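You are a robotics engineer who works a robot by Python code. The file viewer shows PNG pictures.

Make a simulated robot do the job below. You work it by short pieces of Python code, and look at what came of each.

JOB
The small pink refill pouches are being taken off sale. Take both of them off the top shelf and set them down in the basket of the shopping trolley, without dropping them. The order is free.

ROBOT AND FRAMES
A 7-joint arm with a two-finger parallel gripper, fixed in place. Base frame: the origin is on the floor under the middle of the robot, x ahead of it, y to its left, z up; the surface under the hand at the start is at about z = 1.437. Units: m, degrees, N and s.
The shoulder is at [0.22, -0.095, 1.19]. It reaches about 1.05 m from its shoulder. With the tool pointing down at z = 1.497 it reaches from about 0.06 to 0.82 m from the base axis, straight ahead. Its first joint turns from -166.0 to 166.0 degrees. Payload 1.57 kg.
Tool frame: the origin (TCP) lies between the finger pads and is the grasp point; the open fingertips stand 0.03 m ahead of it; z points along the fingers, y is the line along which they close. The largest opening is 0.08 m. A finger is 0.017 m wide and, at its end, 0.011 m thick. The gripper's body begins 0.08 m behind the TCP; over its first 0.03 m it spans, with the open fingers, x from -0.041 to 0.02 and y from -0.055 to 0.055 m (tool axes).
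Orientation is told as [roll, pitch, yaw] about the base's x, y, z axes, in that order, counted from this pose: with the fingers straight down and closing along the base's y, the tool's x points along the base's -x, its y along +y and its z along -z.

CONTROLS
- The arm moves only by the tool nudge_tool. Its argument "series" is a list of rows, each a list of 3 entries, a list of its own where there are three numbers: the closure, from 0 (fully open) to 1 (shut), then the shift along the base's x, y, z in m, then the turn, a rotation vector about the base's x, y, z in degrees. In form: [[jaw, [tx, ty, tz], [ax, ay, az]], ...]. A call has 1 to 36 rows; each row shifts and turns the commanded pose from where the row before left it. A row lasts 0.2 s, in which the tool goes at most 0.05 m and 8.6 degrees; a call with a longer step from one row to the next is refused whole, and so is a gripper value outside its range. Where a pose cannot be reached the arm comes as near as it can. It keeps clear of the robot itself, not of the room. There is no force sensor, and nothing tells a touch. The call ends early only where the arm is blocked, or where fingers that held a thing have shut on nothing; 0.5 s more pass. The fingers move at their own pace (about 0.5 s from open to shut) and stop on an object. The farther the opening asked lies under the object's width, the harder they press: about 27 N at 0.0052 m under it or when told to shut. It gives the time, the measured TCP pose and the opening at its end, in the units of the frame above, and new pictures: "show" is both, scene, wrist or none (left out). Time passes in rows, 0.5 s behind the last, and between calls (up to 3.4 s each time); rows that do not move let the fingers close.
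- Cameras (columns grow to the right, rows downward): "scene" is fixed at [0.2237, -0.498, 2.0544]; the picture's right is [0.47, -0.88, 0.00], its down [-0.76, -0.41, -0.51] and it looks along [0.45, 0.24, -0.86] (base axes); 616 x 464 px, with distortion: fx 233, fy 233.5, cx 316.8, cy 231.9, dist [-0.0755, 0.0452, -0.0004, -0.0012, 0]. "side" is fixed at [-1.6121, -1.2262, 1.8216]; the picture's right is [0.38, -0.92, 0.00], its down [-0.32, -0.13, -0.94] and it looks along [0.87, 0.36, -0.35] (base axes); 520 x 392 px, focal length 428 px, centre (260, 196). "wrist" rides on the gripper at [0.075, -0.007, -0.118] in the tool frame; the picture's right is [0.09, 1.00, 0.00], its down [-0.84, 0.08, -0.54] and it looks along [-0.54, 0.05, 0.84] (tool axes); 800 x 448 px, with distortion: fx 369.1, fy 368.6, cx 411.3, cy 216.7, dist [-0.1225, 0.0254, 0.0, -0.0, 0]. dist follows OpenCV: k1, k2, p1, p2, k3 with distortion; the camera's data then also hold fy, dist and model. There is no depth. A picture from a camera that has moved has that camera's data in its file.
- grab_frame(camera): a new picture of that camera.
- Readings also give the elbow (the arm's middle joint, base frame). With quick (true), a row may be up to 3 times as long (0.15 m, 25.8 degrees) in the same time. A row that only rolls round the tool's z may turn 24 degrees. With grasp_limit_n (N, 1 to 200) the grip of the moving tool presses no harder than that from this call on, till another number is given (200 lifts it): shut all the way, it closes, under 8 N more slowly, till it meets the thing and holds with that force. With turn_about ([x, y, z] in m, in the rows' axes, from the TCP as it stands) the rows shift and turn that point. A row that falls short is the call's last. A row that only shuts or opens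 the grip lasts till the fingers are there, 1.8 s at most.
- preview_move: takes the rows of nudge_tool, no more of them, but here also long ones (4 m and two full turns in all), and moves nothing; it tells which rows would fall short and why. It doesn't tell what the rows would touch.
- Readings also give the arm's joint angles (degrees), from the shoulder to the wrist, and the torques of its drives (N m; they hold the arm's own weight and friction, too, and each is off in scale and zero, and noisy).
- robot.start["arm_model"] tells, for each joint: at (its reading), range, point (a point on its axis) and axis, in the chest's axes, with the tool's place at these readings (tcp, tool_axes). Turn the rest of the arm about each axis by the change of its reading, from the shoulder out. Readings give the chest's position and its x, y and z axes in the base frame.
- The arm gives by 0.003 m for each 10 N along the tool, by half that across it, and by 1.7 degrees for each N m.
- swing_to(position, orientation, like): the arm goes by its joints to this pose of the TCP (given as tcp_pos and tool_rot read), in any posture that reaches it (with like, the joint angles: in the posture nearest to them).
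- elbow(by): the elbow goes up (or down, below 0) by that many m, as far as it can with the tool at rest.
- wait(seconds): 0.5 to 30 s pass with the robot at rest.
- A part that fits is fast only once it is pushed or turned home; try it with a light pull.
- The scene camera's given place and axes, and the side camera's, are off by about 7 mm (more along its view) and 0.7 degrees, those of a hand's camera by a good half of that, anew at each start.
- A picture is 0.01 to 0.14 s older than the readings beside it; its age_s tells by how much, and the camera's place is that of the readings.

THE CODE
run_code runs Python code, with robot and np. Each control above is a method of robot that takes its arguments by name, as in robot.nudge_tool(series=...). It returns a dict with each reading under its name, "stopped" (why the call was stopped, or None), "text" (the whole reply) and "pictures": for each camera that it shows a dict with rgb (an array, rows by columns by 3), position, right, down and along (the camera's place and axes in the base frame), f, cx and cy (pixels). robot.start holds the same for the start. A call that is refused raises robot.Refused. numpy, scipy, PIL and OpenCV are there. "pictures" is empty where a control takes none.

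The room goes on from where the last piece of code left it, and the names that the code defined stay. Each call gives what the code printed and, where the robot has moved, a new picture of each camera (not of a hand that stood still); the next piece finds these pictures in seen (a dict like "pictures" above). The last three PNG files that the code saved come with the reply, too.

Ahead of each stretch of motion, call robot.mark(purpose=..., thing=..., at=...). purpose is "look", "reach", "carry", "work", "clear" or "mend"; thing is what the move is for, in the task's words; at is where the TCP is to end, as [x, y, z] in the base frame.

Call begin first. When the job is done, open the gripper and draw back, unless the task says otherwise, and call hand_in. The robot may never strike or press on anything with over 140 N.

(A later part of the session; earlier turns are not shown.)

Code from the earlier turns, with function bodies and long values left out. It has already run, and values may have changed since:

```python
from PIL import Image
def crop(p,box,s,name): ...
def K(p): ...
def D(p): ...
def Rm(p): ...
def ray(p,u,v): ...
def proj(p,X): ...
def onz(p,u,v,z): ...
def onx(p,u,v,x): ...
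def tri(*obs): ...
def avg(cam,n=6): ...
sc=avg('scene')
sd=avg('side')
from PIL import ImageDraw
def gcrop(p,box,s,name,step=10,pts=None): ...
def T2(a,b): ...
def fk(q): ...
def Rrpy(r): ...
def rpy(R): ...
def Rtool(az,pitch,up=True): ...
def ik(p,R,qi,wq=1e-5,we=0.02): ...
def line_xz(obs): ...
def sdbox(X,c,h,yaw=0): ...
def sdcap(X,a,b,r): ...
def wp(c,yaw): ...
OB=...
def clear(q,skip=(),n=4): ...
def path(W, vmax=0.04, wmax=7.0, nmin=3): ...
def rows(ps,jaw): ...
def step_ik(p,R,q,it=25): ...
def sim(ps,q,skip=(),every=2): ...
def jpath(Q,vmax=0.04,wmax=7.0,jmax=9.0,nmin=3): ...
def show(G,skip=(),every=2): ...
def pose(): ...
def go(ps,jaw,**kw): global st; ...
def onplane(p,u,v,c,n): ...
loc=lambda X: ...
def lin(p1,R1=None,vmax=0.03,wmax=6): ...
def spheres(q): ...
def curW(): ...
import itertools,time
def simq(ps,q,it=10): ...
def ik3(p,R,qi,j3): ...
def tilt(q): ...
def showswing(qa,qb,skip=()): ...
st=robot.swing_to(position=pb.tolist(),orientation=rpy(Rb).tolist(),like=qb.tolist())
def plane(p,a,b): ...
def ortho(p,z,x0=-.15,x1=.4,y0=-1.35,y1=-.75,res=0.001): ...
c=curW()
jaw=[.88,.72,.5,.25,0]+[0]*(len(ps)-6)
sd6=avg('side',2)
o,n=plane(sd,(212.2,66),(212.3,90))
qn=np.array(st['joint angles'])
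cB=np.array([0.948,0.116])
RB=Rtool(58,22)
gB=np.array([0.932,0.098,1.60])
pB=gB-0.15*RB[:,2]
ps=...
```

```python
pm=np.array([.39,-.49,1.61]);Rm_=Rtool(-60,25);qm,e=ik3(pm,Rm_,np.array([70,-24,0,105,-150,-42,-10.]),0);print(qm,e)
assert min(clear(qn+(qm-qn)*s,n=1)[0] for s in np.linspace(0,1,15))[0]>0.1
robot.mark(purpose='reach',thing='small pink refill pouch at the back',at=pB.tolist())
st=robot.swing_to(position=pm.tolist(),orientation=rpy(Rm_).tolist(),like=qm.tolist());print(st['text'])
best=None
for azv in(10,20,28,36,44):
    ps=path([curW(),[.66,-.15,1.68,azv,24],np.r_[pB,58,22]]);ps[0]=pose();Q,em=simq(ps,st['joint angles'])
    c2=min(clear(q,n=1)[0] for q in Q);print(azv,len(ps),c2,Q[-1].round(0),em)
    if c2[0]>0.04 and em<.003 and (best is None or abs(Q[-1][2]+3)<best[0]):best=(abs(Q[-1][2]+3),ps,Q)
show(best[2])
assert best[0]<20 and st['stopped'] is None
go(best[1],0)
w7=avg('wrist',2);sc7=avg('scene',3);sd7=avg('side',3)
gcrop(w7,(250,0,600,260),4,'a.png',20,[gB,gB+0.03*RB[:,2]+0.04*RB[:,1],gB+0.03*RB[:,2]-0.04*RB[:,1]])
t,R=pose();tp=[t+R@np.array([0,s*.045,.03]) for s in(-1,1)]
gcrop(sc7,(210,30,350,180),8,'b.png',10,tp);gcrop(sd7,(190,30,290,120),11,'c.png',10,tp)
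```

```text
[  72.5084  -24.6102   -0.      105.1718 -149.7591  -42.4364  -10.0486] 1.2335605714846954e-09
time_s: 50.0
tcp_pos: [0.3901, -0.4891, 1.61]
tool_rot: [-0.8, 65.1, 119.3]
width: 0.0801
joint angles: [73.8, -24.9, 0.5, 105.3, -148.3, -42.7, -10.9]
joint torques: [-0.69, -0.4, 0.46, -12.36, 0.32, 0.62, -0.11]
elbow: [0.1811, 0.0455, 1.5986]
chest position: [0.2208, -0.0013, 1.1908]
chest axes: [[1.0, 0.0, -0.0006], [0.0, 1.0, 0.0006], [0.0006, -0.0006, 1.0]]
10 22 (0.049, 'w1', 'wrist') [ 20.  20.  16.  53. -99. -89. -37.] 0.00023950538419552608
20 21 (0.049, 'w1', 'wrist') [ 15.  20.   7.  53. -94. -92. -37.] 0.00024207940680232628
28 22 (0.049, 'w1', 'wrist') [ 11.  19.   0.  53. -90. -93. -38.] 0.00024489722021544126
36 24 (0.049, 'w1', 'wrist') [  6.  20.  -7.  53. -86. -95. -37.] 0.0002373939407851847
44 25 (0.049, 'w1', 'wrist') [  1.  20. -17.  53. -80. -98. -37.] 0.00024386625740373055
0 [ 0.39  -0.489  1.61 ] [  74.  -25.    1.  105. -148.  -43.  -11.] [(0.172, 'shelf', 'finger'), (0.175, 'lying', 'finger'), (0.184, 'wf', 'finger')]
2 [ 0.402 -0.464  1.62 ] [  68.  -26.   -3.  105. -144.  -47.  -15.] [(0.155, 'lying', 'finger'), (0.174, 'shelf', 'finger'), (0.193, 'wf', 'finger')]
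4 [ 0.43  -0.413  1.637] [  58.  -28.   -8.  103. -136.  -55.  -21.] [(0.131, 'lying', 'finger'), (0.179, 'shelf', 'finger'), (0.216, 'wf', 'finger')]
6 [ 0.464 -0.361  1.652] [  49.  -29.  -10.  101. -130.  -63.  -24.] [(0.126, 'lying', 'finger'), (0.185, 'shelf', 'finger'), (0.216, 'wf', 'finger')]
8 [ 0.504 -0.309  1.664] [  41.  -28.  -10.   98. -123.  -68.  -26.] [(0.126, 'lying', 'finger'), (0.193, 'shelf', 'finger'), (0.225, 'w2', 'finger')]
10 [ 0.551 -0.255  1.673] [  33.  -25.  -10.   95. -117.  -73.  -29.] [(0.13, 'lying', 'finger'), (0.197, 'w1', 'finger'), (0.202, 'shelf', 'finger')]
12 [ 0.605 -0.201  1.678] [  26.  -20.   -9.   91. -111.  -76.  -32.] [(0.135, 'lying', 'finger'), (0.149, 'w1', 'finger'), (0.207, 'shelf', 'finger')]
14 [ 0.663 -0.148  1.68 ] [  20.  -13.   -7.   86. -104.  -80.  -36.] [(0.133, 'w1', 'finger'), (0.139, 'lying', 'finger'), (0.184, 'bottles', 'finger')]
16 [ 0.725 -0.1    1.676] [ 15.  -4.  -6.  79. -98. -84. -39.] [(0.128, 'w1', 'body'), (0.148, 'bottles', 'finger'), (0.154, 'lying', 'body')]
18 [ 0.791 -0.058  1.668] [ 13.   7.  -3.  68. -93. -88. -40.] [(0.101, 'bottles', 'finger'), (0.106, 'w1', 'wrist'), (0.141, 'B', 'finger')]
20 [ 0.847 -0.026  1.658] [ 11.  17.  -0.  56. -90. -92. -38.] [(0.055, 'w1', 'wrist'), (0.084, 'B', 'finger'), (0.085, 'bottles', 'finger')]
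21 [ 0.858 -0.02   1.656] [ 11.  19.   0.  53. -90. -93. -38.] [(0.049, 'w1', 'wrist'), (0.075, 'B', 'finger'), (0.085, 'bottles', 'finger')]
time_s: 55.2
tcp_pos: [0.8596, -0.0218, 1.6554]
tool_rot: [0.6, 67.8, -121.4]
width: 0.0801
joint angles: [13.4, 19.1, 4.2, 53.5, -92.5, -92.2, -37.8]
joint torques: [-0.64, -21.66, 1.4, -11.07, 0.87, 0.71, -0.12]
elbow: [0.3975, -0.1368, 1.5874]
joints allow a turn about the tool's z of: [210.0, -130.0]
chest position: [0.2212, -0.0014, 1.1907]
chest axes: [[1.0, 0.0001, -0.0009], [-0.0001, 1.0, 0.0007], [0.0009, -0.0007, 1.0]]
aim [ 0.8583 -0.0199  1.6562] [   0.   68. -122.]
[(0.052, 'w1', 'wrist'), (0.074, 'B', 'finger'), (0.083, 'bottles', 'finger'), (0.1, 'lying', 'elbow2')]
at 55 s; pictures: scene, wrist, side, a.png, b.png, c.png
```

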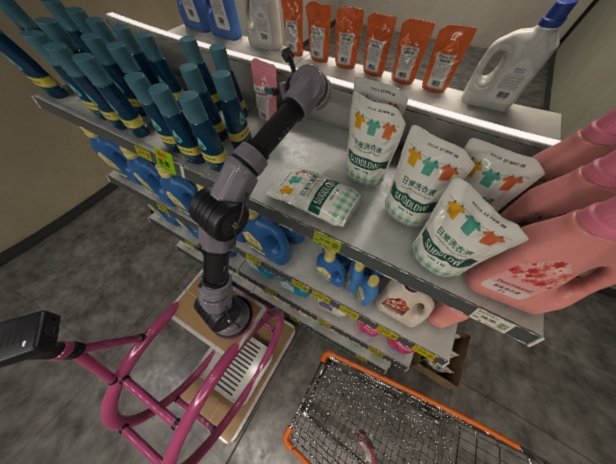

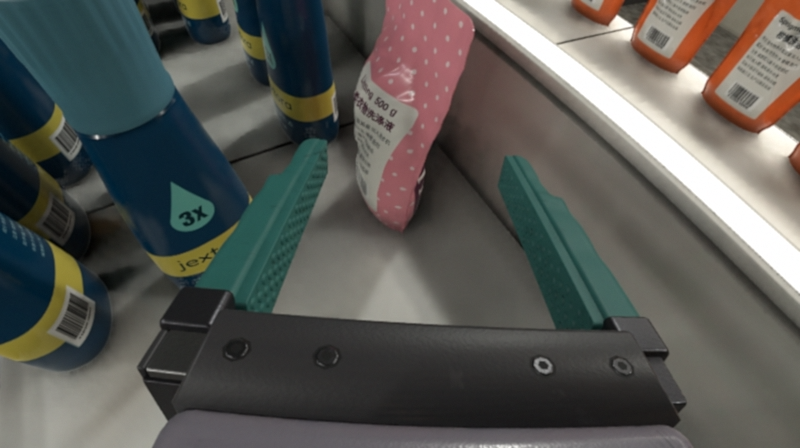

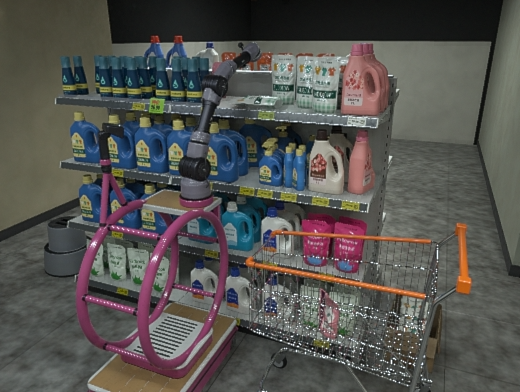

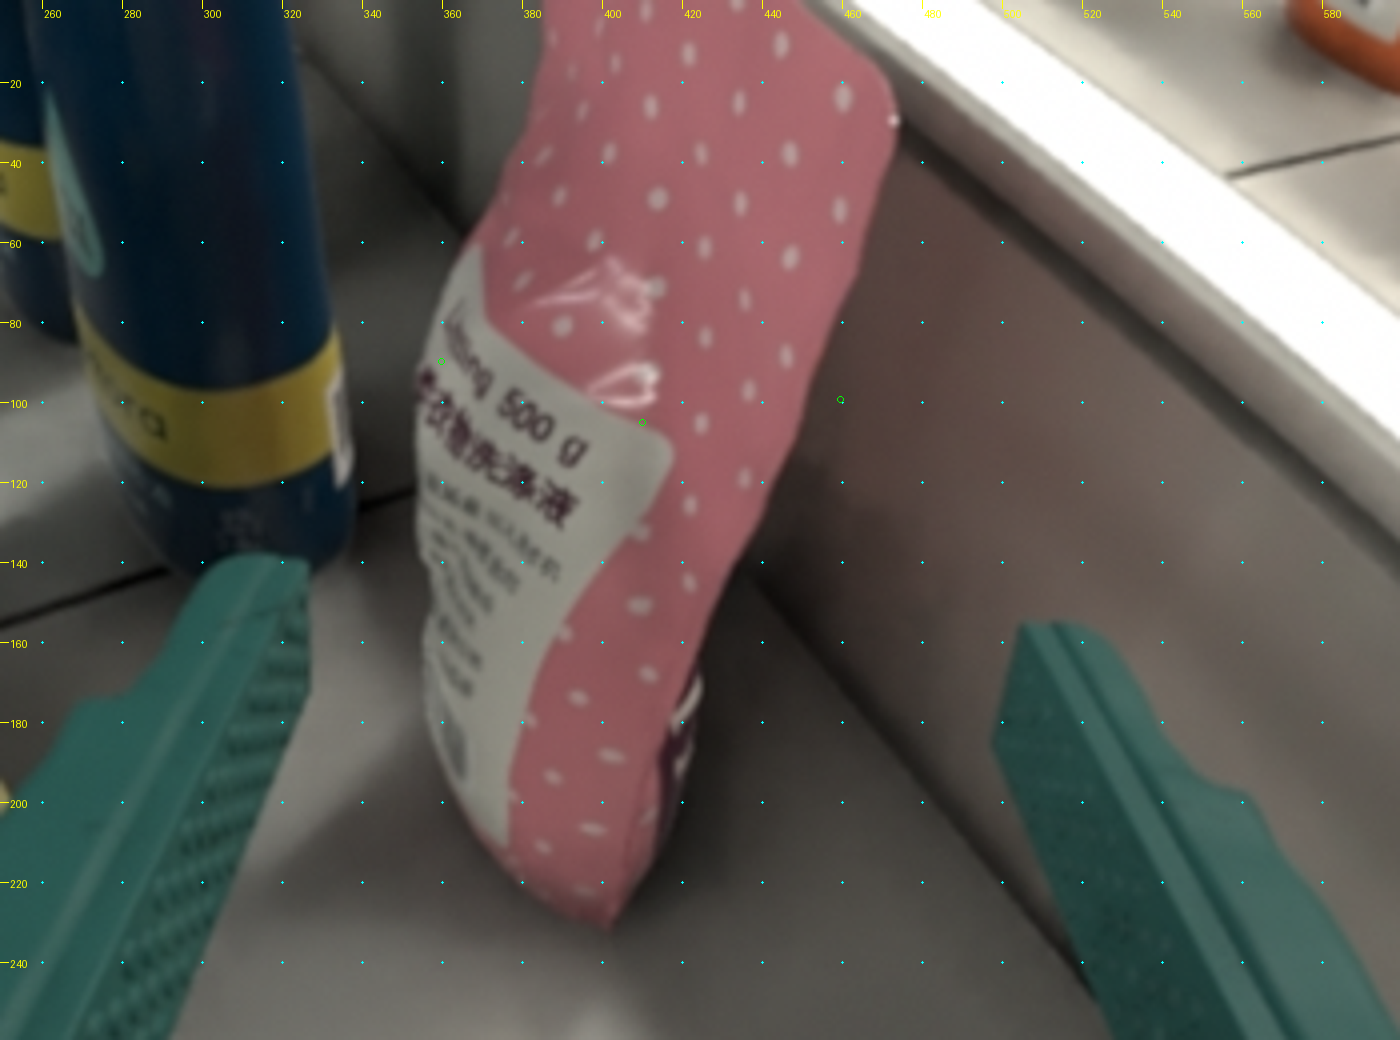

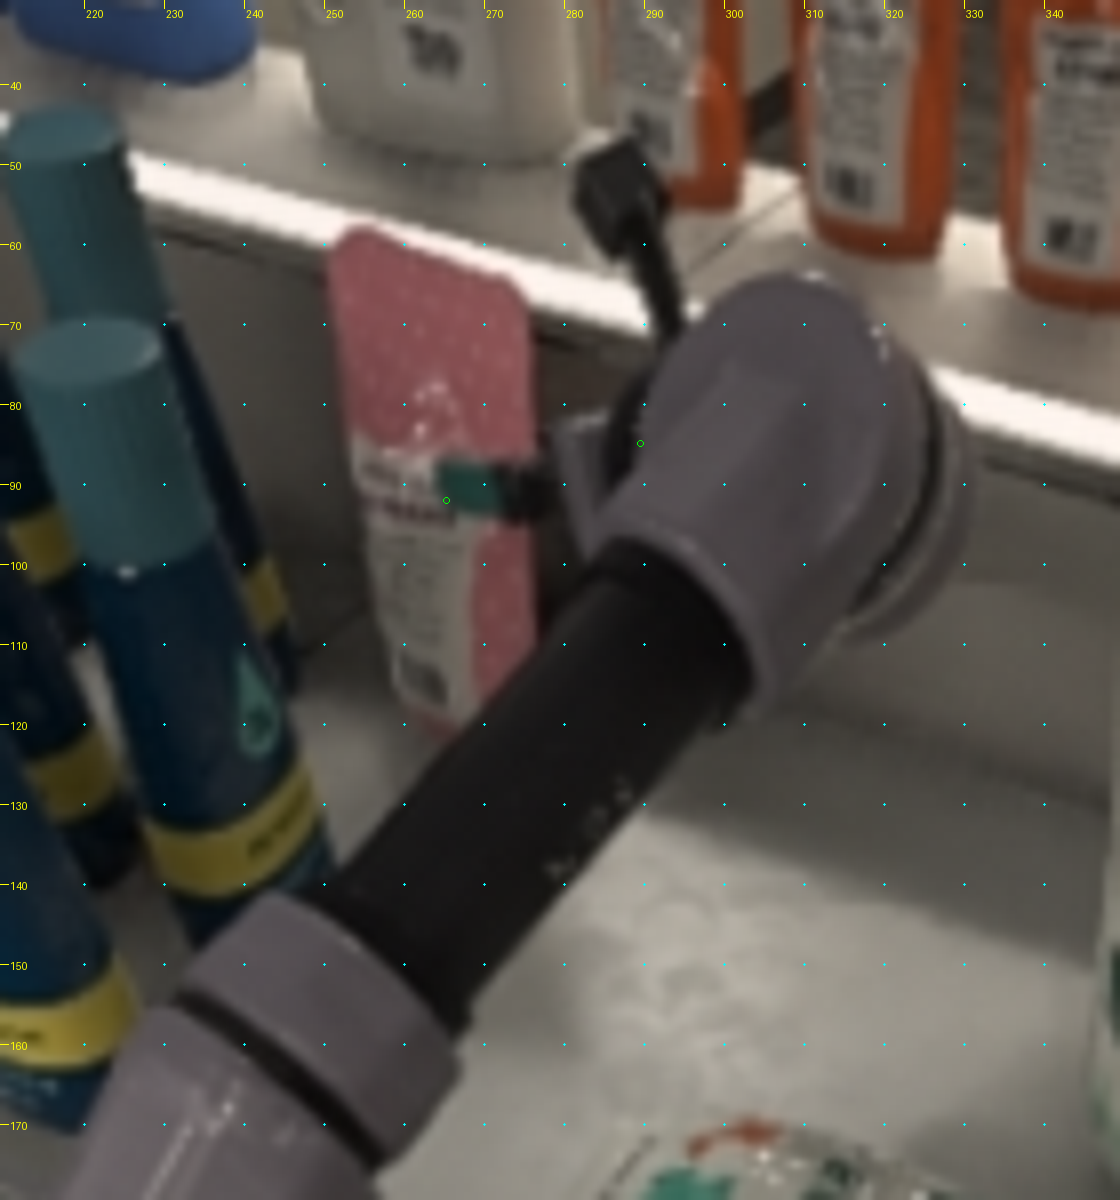

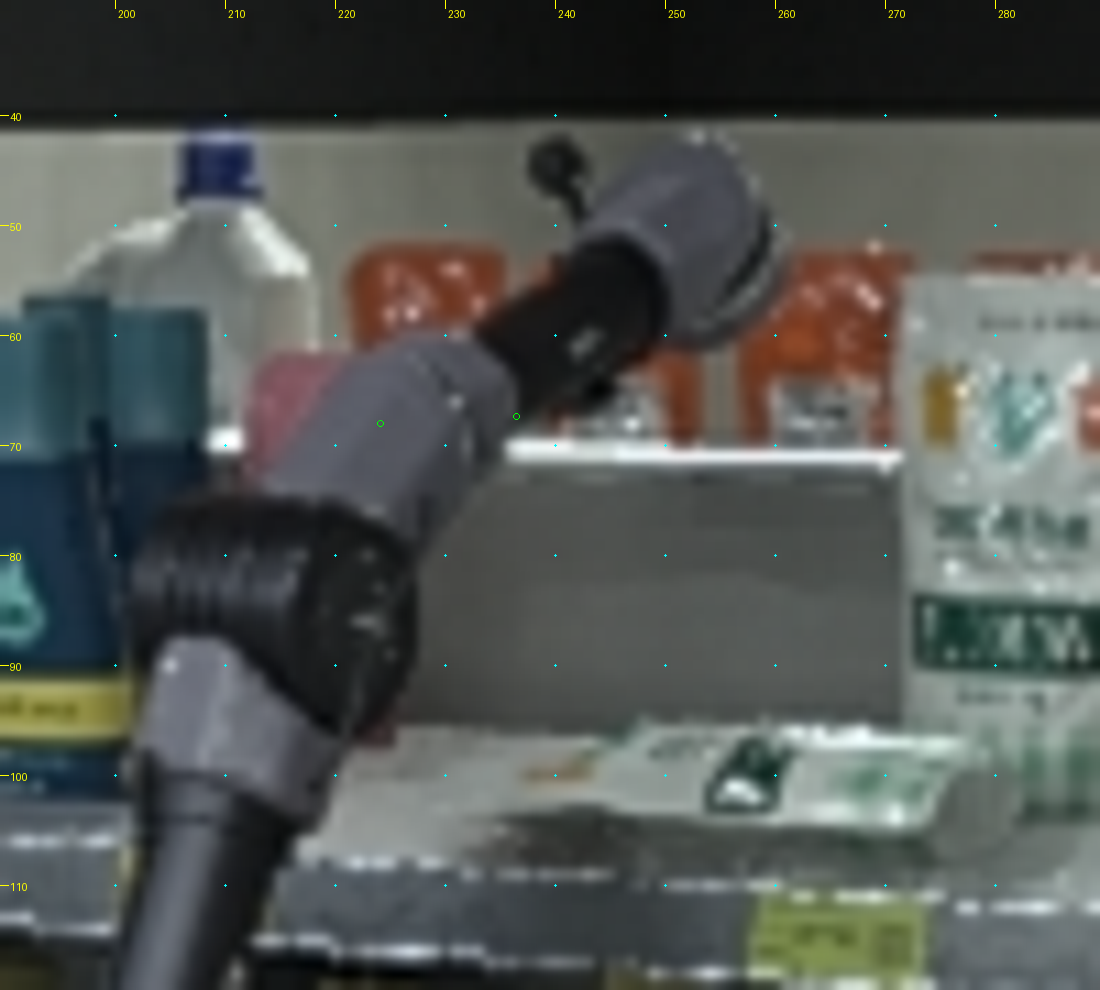

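```python
# fingertip checks: scene reads about (-0.7,-1.3) px, side about (+0.7,-0.5) px off
cs=lambda u,v:(sc,u+.7,v+1.3);cd=lambda u,v:(sd,u-.7,v+.5)
print('top corner',tri((w7,471,22),cs(274.7,66),cd(227.8,62.7)))
print('label corner',tri((w7,417,110),cs(269.8,87.5),cd(222.5,75)))
print('label far',tri((w7,369,61),cs(253.8,83.5),cd(212.7,74.3)))
print('barcode',tri((w7,363,185),cs(262.5,114.5),cd(216.5,91)))
print('bottom corner',tri((w7,402,231),cs(276,124.5),cd(225.3,97)))
print('500',tri((w7,381,103),cs(263.5,90)))
o,n=plane(sd,(227.6,65.5),(225.6,90.5))
for uv in[(472,40),(463,70),(450,105),(436,138),(422,168),(410,200)]:print('seam',onplane(w7,*uv,o,n))
print('wall',onz(w7,437,142,1.445),onz(w7,520,245,1.445))
print('strip front',line_xz([(w7,560,92),cs(300,75.5)]),line_xz([(w7,560,92),cd(240,71.5)]))
```

```text
top corner (array([0.9501, 0.0633, 1.6692]), [0.0084, 0.0052, 0.004])
label corner (array([0.9426, 0.0961, 1.5901]), [0.0047, 0.0062, 0.0019])
label far (array([0.9345, 0.1636, 1.5936]), [0.0045, 0.0053, 0.002])
barcode (array([0.9076, 0.1253, 1.4903]), [0.0019, 0.0036, 0.0017])
bottom corner (array([0.929 , 0.078 , 1.4505]), [0.0057, 0.005, 0.0028])
500 (array([0.913 , 0.1011, 1.5981]), [0.0065, 0.0065])
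seam [0.9265 0.0429 1.6812]
seam [0.9277 0.0458 1.6625]
seam [0.9254 0.0475 1.6389]
seam [0.9201 0.0478 1.615 ]
seam [0.9124 0.0468 1.5922]
seam [0.9079 0.0488 1.5579]
wall [1.0374 0.1847 1.445 ] [1.0358 0.0148 1.445 ]
strip front [1.0409 1.6107] [1.0477 1.6059]
at 55 s; pictures: none, as the robot has not moved
```

```python
RB=Rtool(59,21);gB=np.array([0.939,0.105,1.598])
ps=lin(gB,RB,0.028);Q,em=simq(ps,st['joint angles']);show(Q,('B',),1)
def overlay(p,box,s,name,q):
    im=Image.fromarray(p['rgb']).crop(box); im=im.resize((im.width*s,im.height*s),Image.BICUBIC);d=ImageDraw.Draw(im)
    C,r,nm=spheres(q)
    for c,rr,(u,v) in zip(C,r,proj(p,C)):
        k=rr*p['f']/((c-p['position'])@p['along'])*s;x=(u-box[0]+.5)*s;y=(v-box[1]+.5)*s;d.ellipse([x-k,y-k,x+k,y+k],outline='lime')
    im.save(name)
overlay(sc7,(170,30,370,280),5,'a.png',np.array(st['joint angles']));overlay(sd7,(180,30,290,140),9,'b.png',np.array(st['joint angles']))
gcrop(w7,(250,0,600,260),4,'c.png',20,[gB+a*RB[:,2]+s*0.04*RB[:,1] for a in(.03,0,-.03,-.06) for s in(-1,0,1)])
```

```text
0 [ 0.86  -0.022  1.655] [ 14.  20.   4.  53. -92. -93. -37.] [(0.047, 'w1', 'wrist'), (0.087, 'bottles', 'finger'), (0.096, 'lying', 'elbow2')]
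1 [ 0.864 -0.015  1.652] [ 13.  20.   4.  53. -93. -92. -38.] [(0.051, 'w1', 'wrist'), (0.083, 'bottles', 'finger'), (0.093, 'lying', 'elbow2')]
2 [ 0.873 -0.001  1.646] [ 11.  21.   4.  53. -94. -89. -39.] [(0.061, 'w1', 'wrist'), (0.078, 'bottles', 'finger'), (0.088, 'lying', 'elbow2')]
3 [0.886 0.02  1.636] [  9.  22.   4.  53. -96. -86. -40.] [(0.073, 'bottles', 'finger'), (0.078, 'w1', 'wrist'), (0.079, 'lying', 'elbow2')]
4 [0.899 0.042 1.627] [  6.  23.   4.  52. -97. -84. -41.] [(0.071, 'lying', 'elbow2'), (0.072, 'back', 'finger'), (0.072, 'bottles', 'finger')]
5 [0.913 0.063 1.617] [  4.  25.   3.  51. -98. -81. -41.] [(0.059, 'back', 'finger'), (0.064, 'lying', 'elbow2'), (0.073, 'bottles', 'finger')]
6 [0.926 0.084 1.608] [   2.   27.    3.   50. -100.  -79.  -42.] [(0.045, 'back', 'finger'), (0.053, 'lying', 'elbow2'), (0.073, 'bottles', 'finger')]
7 [0.935 0.098 1.601] [   0.   28.    3.   48. -100.  -78.  -42.] [(0.036, 'back', 'finger'), (0.043, 'lying', 'elbow2'), (0.07, 'bottles', 'body')]
8 [0.939 0.105 1.598] [  -1.   29.    3.   48. -101.  -77.  -42.] [(0.032, 'back', 'finger'), (0.039, 'lying', 'elbow2'), (0.064, 'shelf', 'elbow')]
at 55 s; pictures: a.png, b.png, c.png
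```

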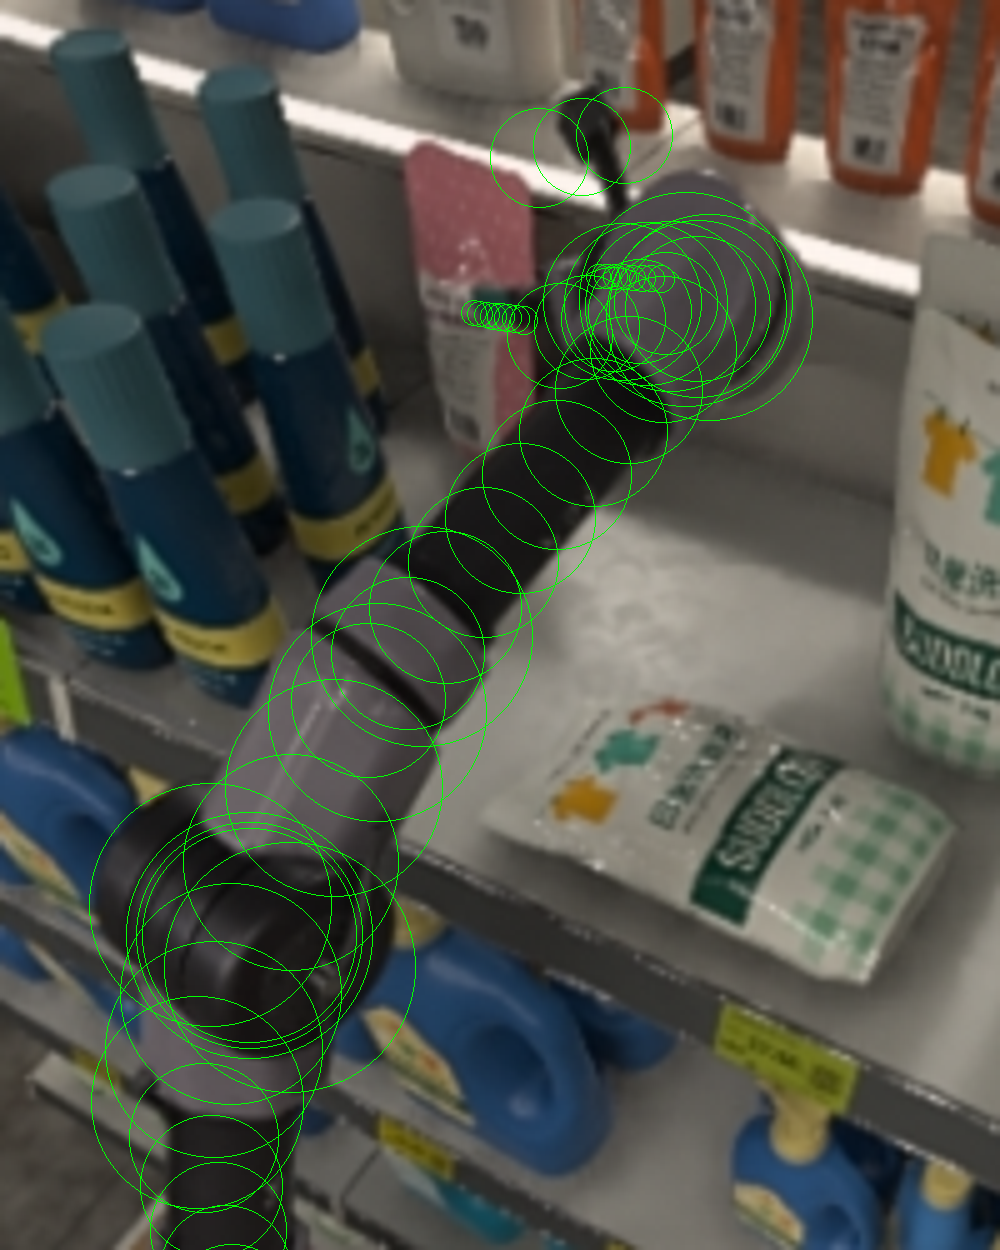

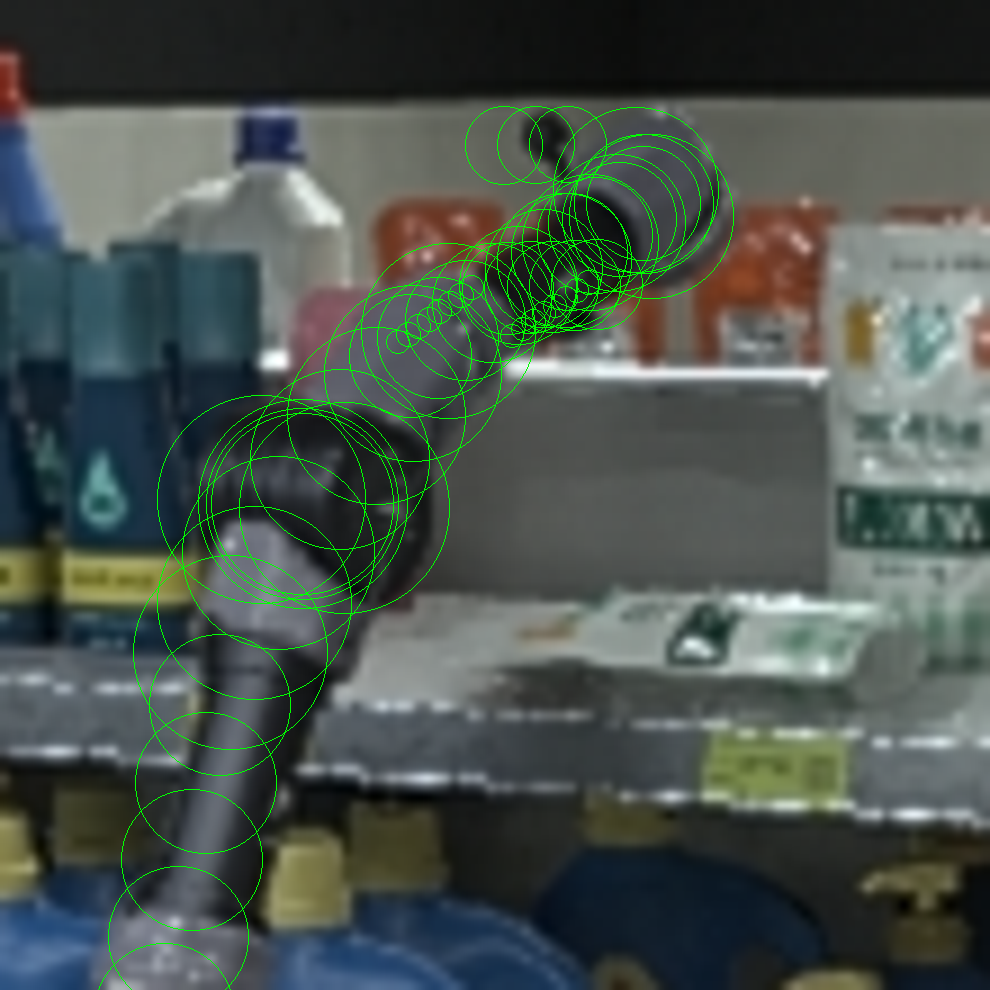

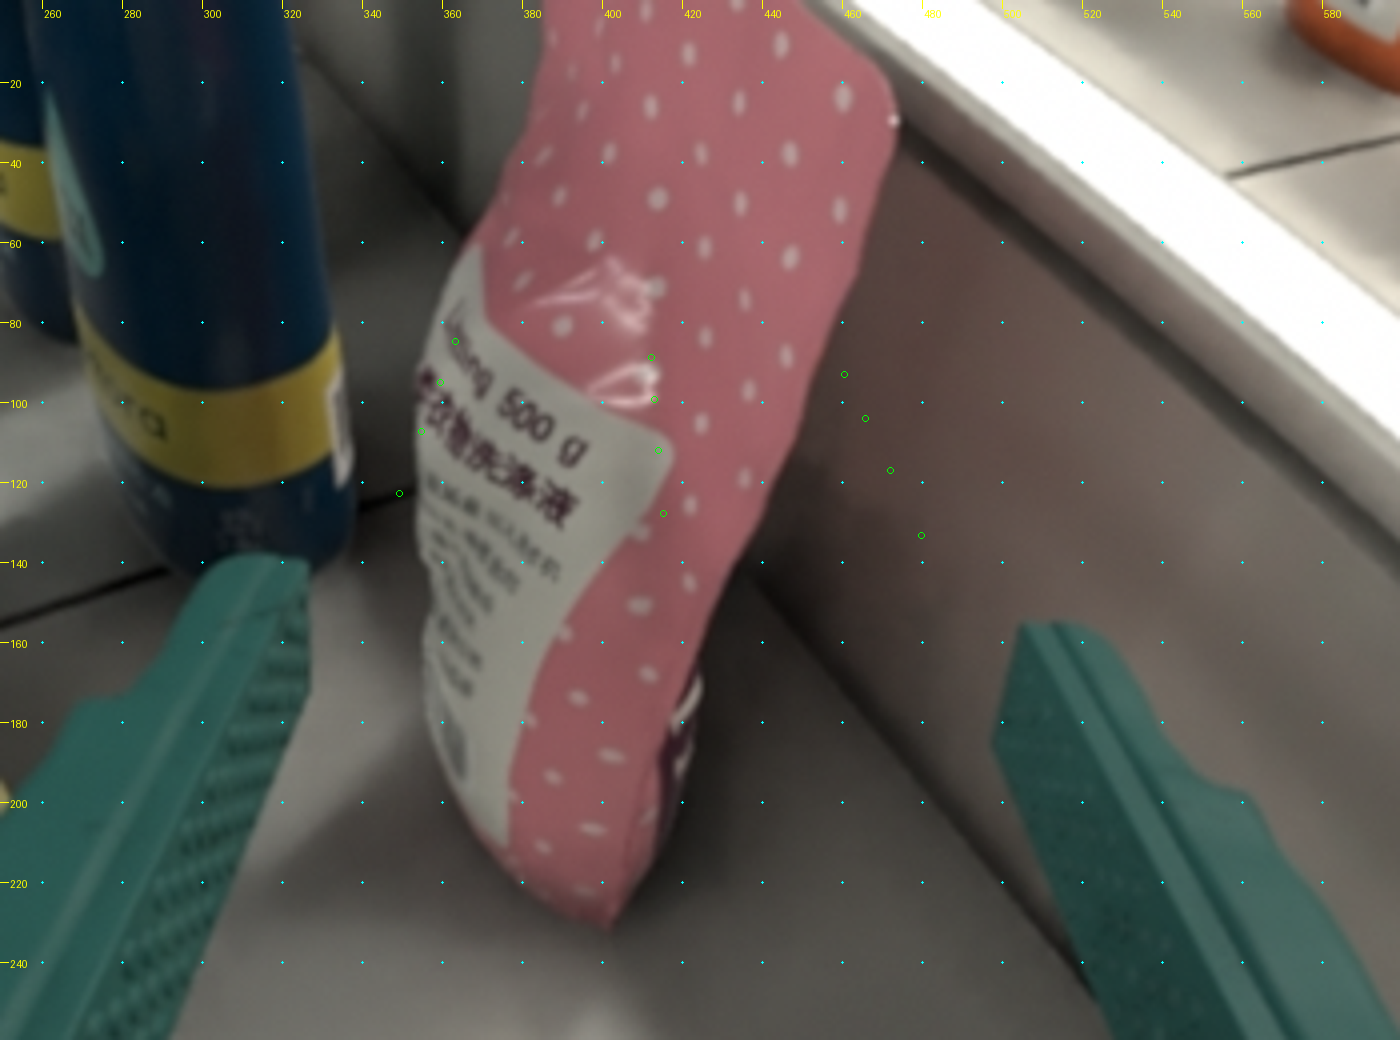

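```python
RB=Rtool(61,21);gB=np.array([0.935,0.105,1.598])
ps=lin(gB,RB,0.028);Q,em=simq(ps,st['joint angles']);print(clear(Q[-1],('B',)))
robot.mark(purpose='reach',thing='small pink refill pouch at the back',at=gB.tolist())
go(ps,0)
sc8=avg('scene',2);gcrop(sc8,(190,30,380,270),5,'b.png',20)
```

```text
[(0.035, 'lying', 'elbow2'), (0.036, 'back', 'finger'), (0.06, 'shelf', 'elbow'), (0.069, 'bottles', 'body')]
time_s: 57.3
tcp_pos: [0.9337, 0.1065, 1.5981]
tool_rot: [0.2, 68.8, -118.8]
width: 0.0801
joint angles: [-0.2, 28.8, 3.2, 47.8, -99.4, -79.1, -41.9]
joint torques: [-0.4, -27.0, 1.92, -12.02, 0.91, 0.49, -0.09]
elbow: [0.4657, -0.0939, 1.5493]
joints allow a turn about the tool's z of: [210.0, -130.0]
chest position: [0.2212, -0.0006, 1.19]
chest axes: [[1.0, 0.0, -0.0011], [0.0, 1.0, 0.0005], [0.0011, -0.0005, 1.0]]
aim [0.935 0.105 1.598] [   0.   69. -119.]
[(-0.013, 'B', 'finger'), (0.04, 'back', 'finger'), (0.04, 'lying', 'elbow2'), (0.064, 'bottles', 'body')]
at 58 s; pictures: scene, wrist, side, b.png
```

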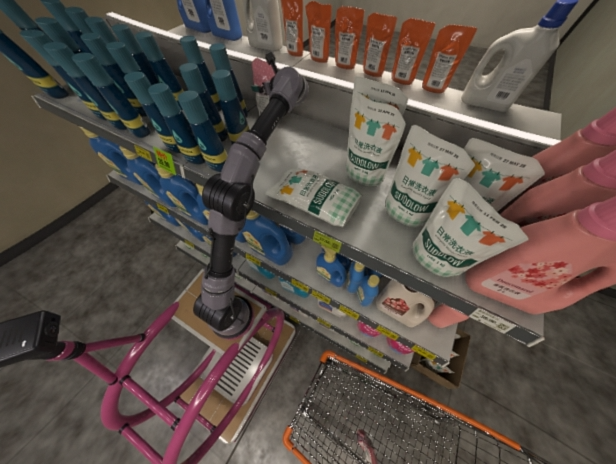

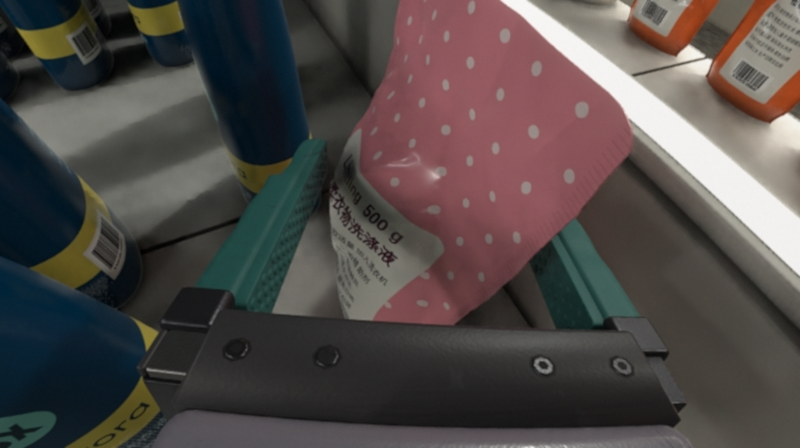

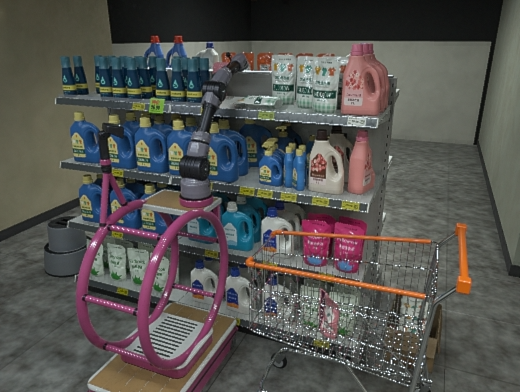

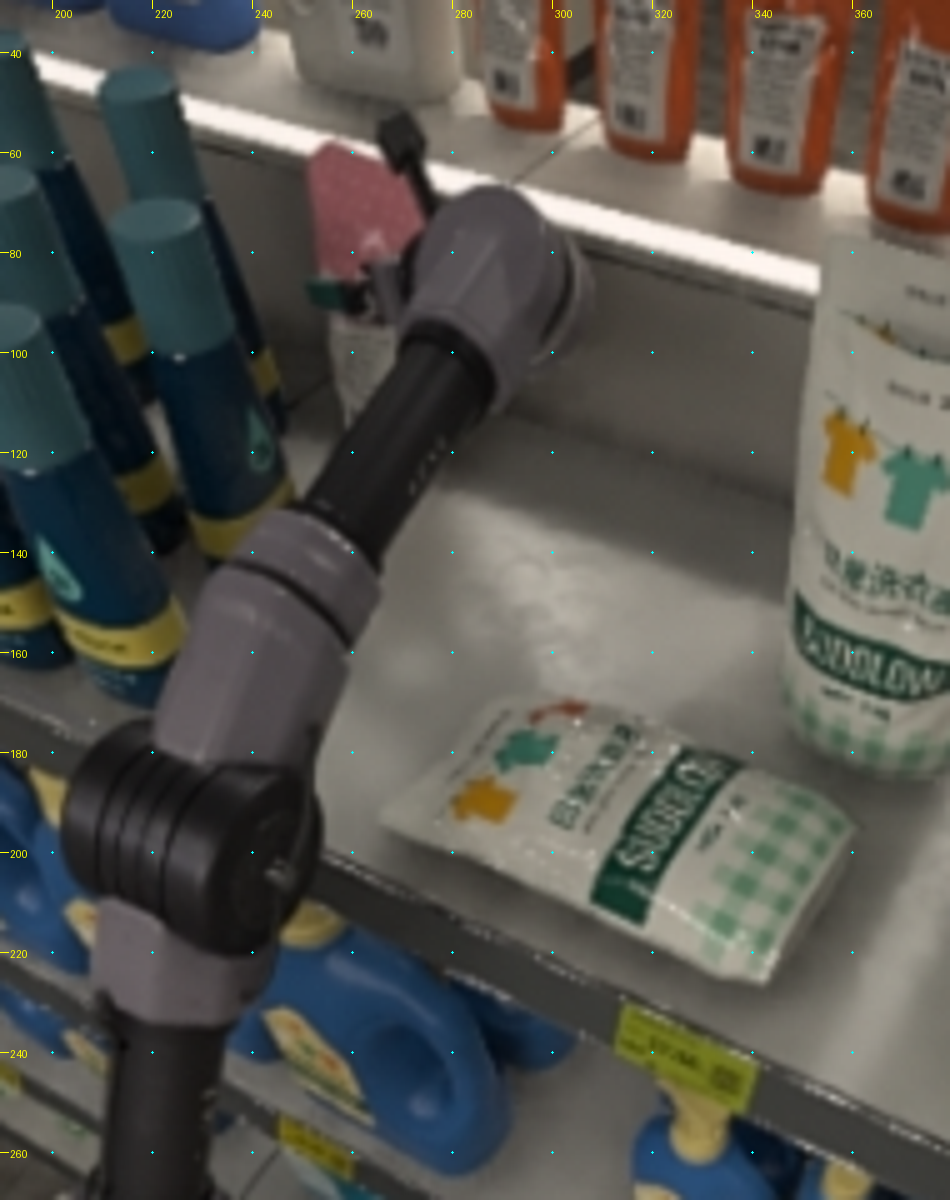

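```python
w8=seen['wrist'];t,R=pose();Ls=[]
for nm,a,b in(('500',(381,103),(374,218)),('corner',(417,110),(443,244)),('top',(471,22),(630,122)),('dot',(446,89),(517,238))):
    X,e=tri((w7,*a),(w8,*b));Ls.append(R.T@(X-t));print(nm,X,e,Ls[-1])
assert Ls[1][2]<0.015
robot.mark(purpose='reach',thing='small pink refill pouch at the back',at=t.tolist())
go([pose()]*5,[.25,.5,.75,1])
sc8=avg('scene',1);gcrop(sc8,(230,45,310,135),10,'b.png',20)
```

```text
500 [0.9218 0.1199 1.5889] [0.0017, 0.0017] [-0.0064 -0.0169  0.0089]
corner [0.937  0.0925 1.5982] [0.0018, 0.0018] [-0.0038  0.0097 -0.01  ]
top [0.9387 0.0599 1.6802] [0.0001, 0.0001] [ 0.0626  0.0271 -0.0654]
dot [0.9407 0.0695 1.6318] [0.0019, 0.0019] [ 0.0209  0.0241 -0.0392]
time_s: 64.0
tcp_pos: [0.9335, 0.1066, 1.5984]
tool_rot: [-0.1, 69.4, -119.2]
width: 0.0377
joint angles: [-0.2, 28.5, 3.1, 48.6, -99.2, -78.3, -42.6]
joint torques: [-0.64, -26.9, 1.27, -12.0, 0.89, 0.7, -0.06]
elbow: [0.4638, -0.0907, 1.5536]
joints allow a turn about the tool's z of: [210.0, -130.0]
chest position: [0.2212, -0.0006, 1.19]
chest axes: [[1.0, 0.0, -0.0011], [0.0, 1.0, 0.0005], [0.0011, -0.0005, 1.0]]
stopped in row 2: the held thing left the tool; the commanded pose is now the measured one
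aim [0.9337 0.1065 1.5981] [   0.2   68.8 -118.8]
[(-0.013, 'B', 'finger'), (0.04, 'back', 'finger'), (0.042, 'lying', 'elbow2'), (0.064, 'bottles', 'body')]
at 64 s; pictures: scene, wrist, side, b.png
```

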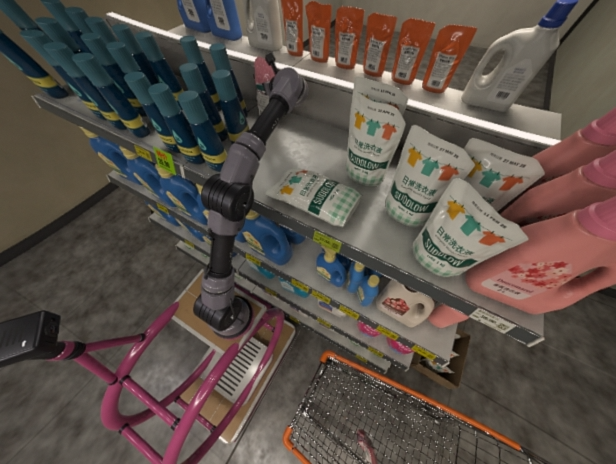

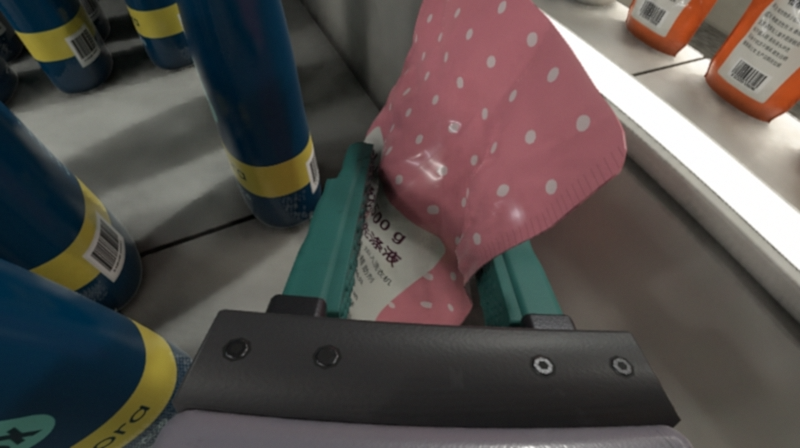

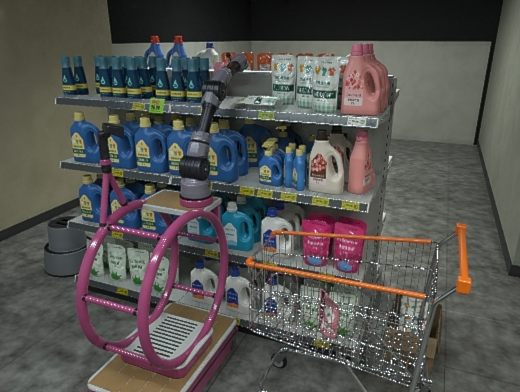

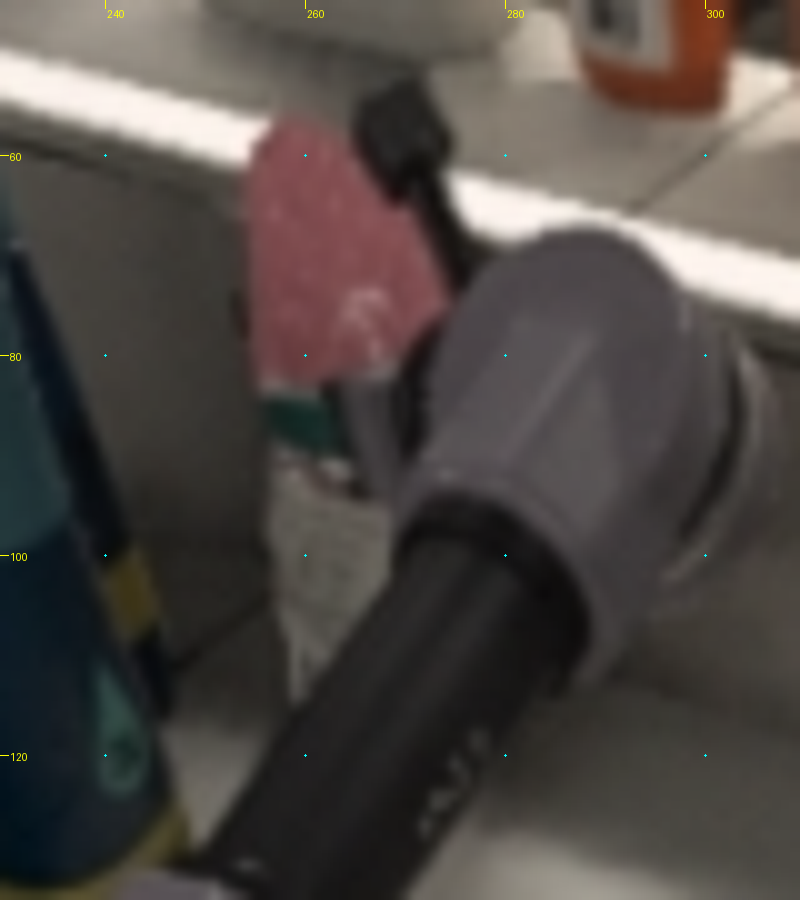

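```python
go([pose()]*2,[1])
sc8=avg('scene',1);gcrop(sc8,(230,45,310,135),10,'b.png',20)
```

```text
time_s: 66.0
tcp_pos: [0.934, 0.1068, 1.5979]
tool_rot: [-0.6, 69.2, -119.8]
width: 0.0135
joint angles: [-0.3, 28.6, 3.0, 48.4, -99.2, -78.4, -42.2]
joint torques: [-0.81, -29.16, 1.9, -13.26, 1.3, 0.93, -0.19]
elbow: [0.4646, -0.0912, 1.5548]
joints allow a turn about the tool's z of: [210.0, -130.0]
chest position: [0.2213, -0.0006, 1.19]
chest axes: [[1.0, 0.0, -0.0012], [0.0, 1.0, 0.0005], [0.0012, -0.0005, 1.0]]
aim [0.9335 0.1066 1.5984] [  -0.1   69.4 -119.2]
[(-0.013, 'B', 'finger'), (0.039, 'back', 'finger'), (0.041, 'lying', 'elbow2'), (0.064, 'bottles', 'body')]
at 66 s; pictures: scene, wrist, side, b.png
```

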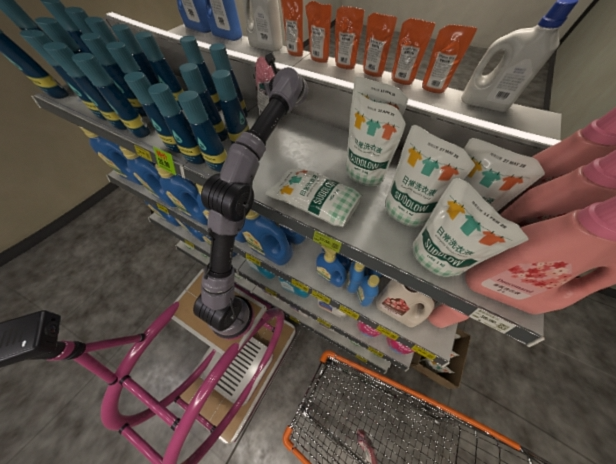

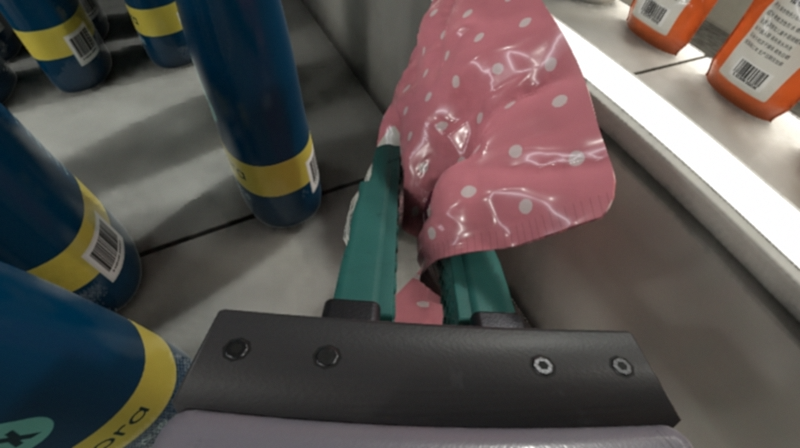

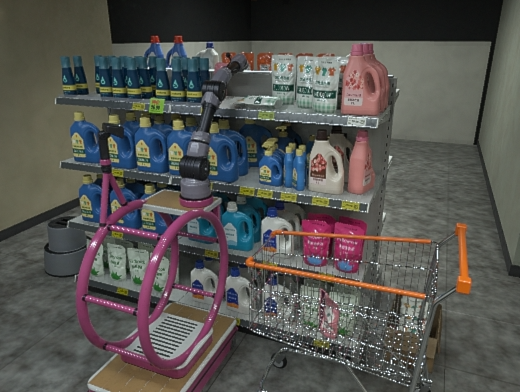

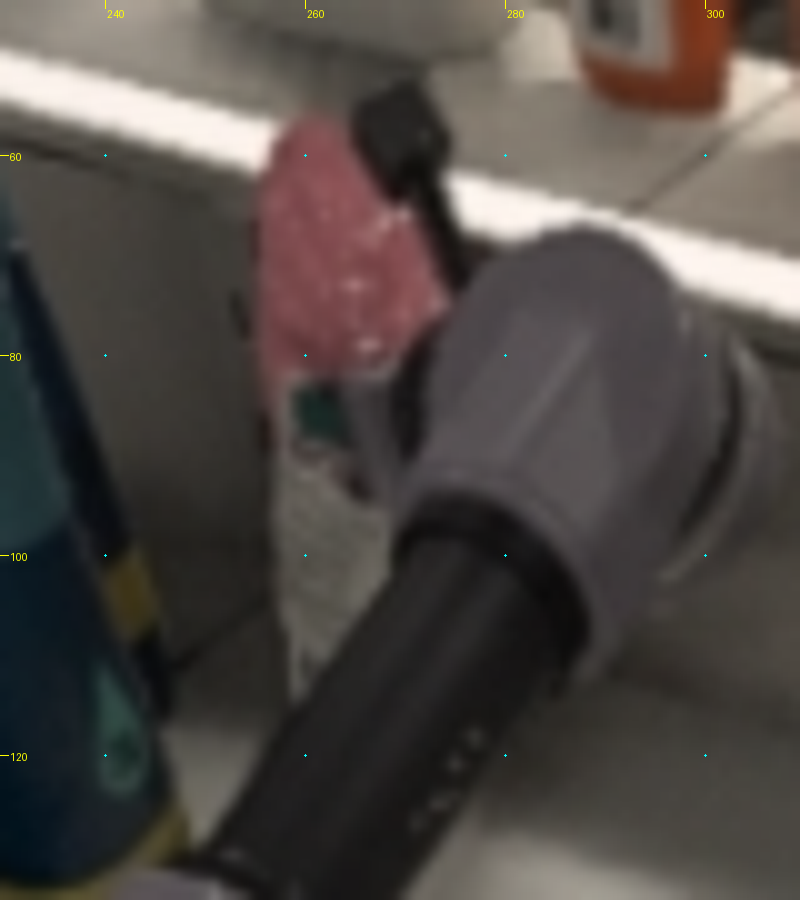

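```python
OB.pop('B');HELD=[21,0.156]
c=curW();ps=path([c,c+np.array([-.006,-.006,.02,0,0]),c+np.array([-.03,-.03,.05,0,0])],0.02);ps[0]=pose()
Q,em=simq(ps,st['joint angles']);show(Q,(),1)
assert min(clear(q,('shelf',),1)[0] for q in Q)[0]>0.02
robot.mark(purpose='carry',thing='small pink refill pouch at the back',at=ps[-1][0].tolist())
go(ps,1)
sc8=avg('scene',1);gcrop(sc8,(230,45,310,135),10,'b.png',20)
```

```text
0 [0.934 0.107 1.598] [ -0.  29.   3.  48. -99. -79. -42.] [(-0.011, 'shelf', 'pouch'), (0.037, 'back', 'pouch'), (0.038, 'lying', 'elbow2')]
1 [0.933 0.106 1.603] [ -0.  29.   3.  47. -99. -79. -41.] [(-0.006, 'shelf', 'pouch'), (0.037, 'lying', 'elbow2'), (0.038, 'back', 'pouch')]
2 [0.93  0.103 1.614] [  0.  29.   3.  45. -99. -81. -39.] [(0.005, 'shelf', 'pouch'), (0.037, 'lying', 'elbow2'), (0.041, 'back', 'pouch')]
3 [0.923 0.096 1.628] [  1.  29.   3.  43. -99. -83. -37.] [(0.018, 'shelf', 'pouch'), (0.04, 'lying', 'elbow2'), (0.048, 'back', 'pouch')]
4 [0.914 0.087 1.639] [  2.  28.   4.  42. -99. -84. -35.] [(0.03, 'shelf', 'pouch'), (0.046, 'lying', 'elbow2'), (0.056, 'back', 'pouch')]
5 [0.908 0.08  1.645] [  3.  28.   4.  43. -98. -85. -35.] [(0.036, 'shelf', 'pouch'), (0.053, 'lying', 'elbow2'), (0.06, 'bottles', 'finger')]
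6 [0.904 0.077 1.648] [  3.  27.   4.  43. -98. -86. -35.] [(0.039, 'shelf', 'pouch'), (0.056, 'lying', 'elbow2'), (0.059, 'bottles', 'finger')]
time_s: 67.5
tcp_pos: [0.9016, 0.0766, 1.6489]
tool_rot: [0.7, 69.3, -118.7]
width: 0.0134
joint angles: [2.8, 26.4, 3.6, 43.9, -97.8, -85.3, -35.3]
joint torques: [-0.71, -27.66, 2.64, -13.74, 1.75, 1.48, -0.05]
elbow: [0.4495, -0.1012, 1.5611]
joints allow a turn about the tool's z of: [200.0, -130.0]
chest position: [0.2212, -0.0007, 1.19]
chest axes: [[1.0, 0.0001, -0.0011], [-0.0001, 1.0, 0.0006], [0.0011, -0.0006, 1.0]]
aim [0.904  0.0768 1.6479] [   0.       69.2012 -119.1582]
[(0.041, 'shelf', 'pouch'), (0.056, 'bottles', 'finger'), (0.061, 'lying', 'elbow2'), (0.069, 'back', 'pouch')]
at 68 s; pictures: scene, wrist, side, b.png
```

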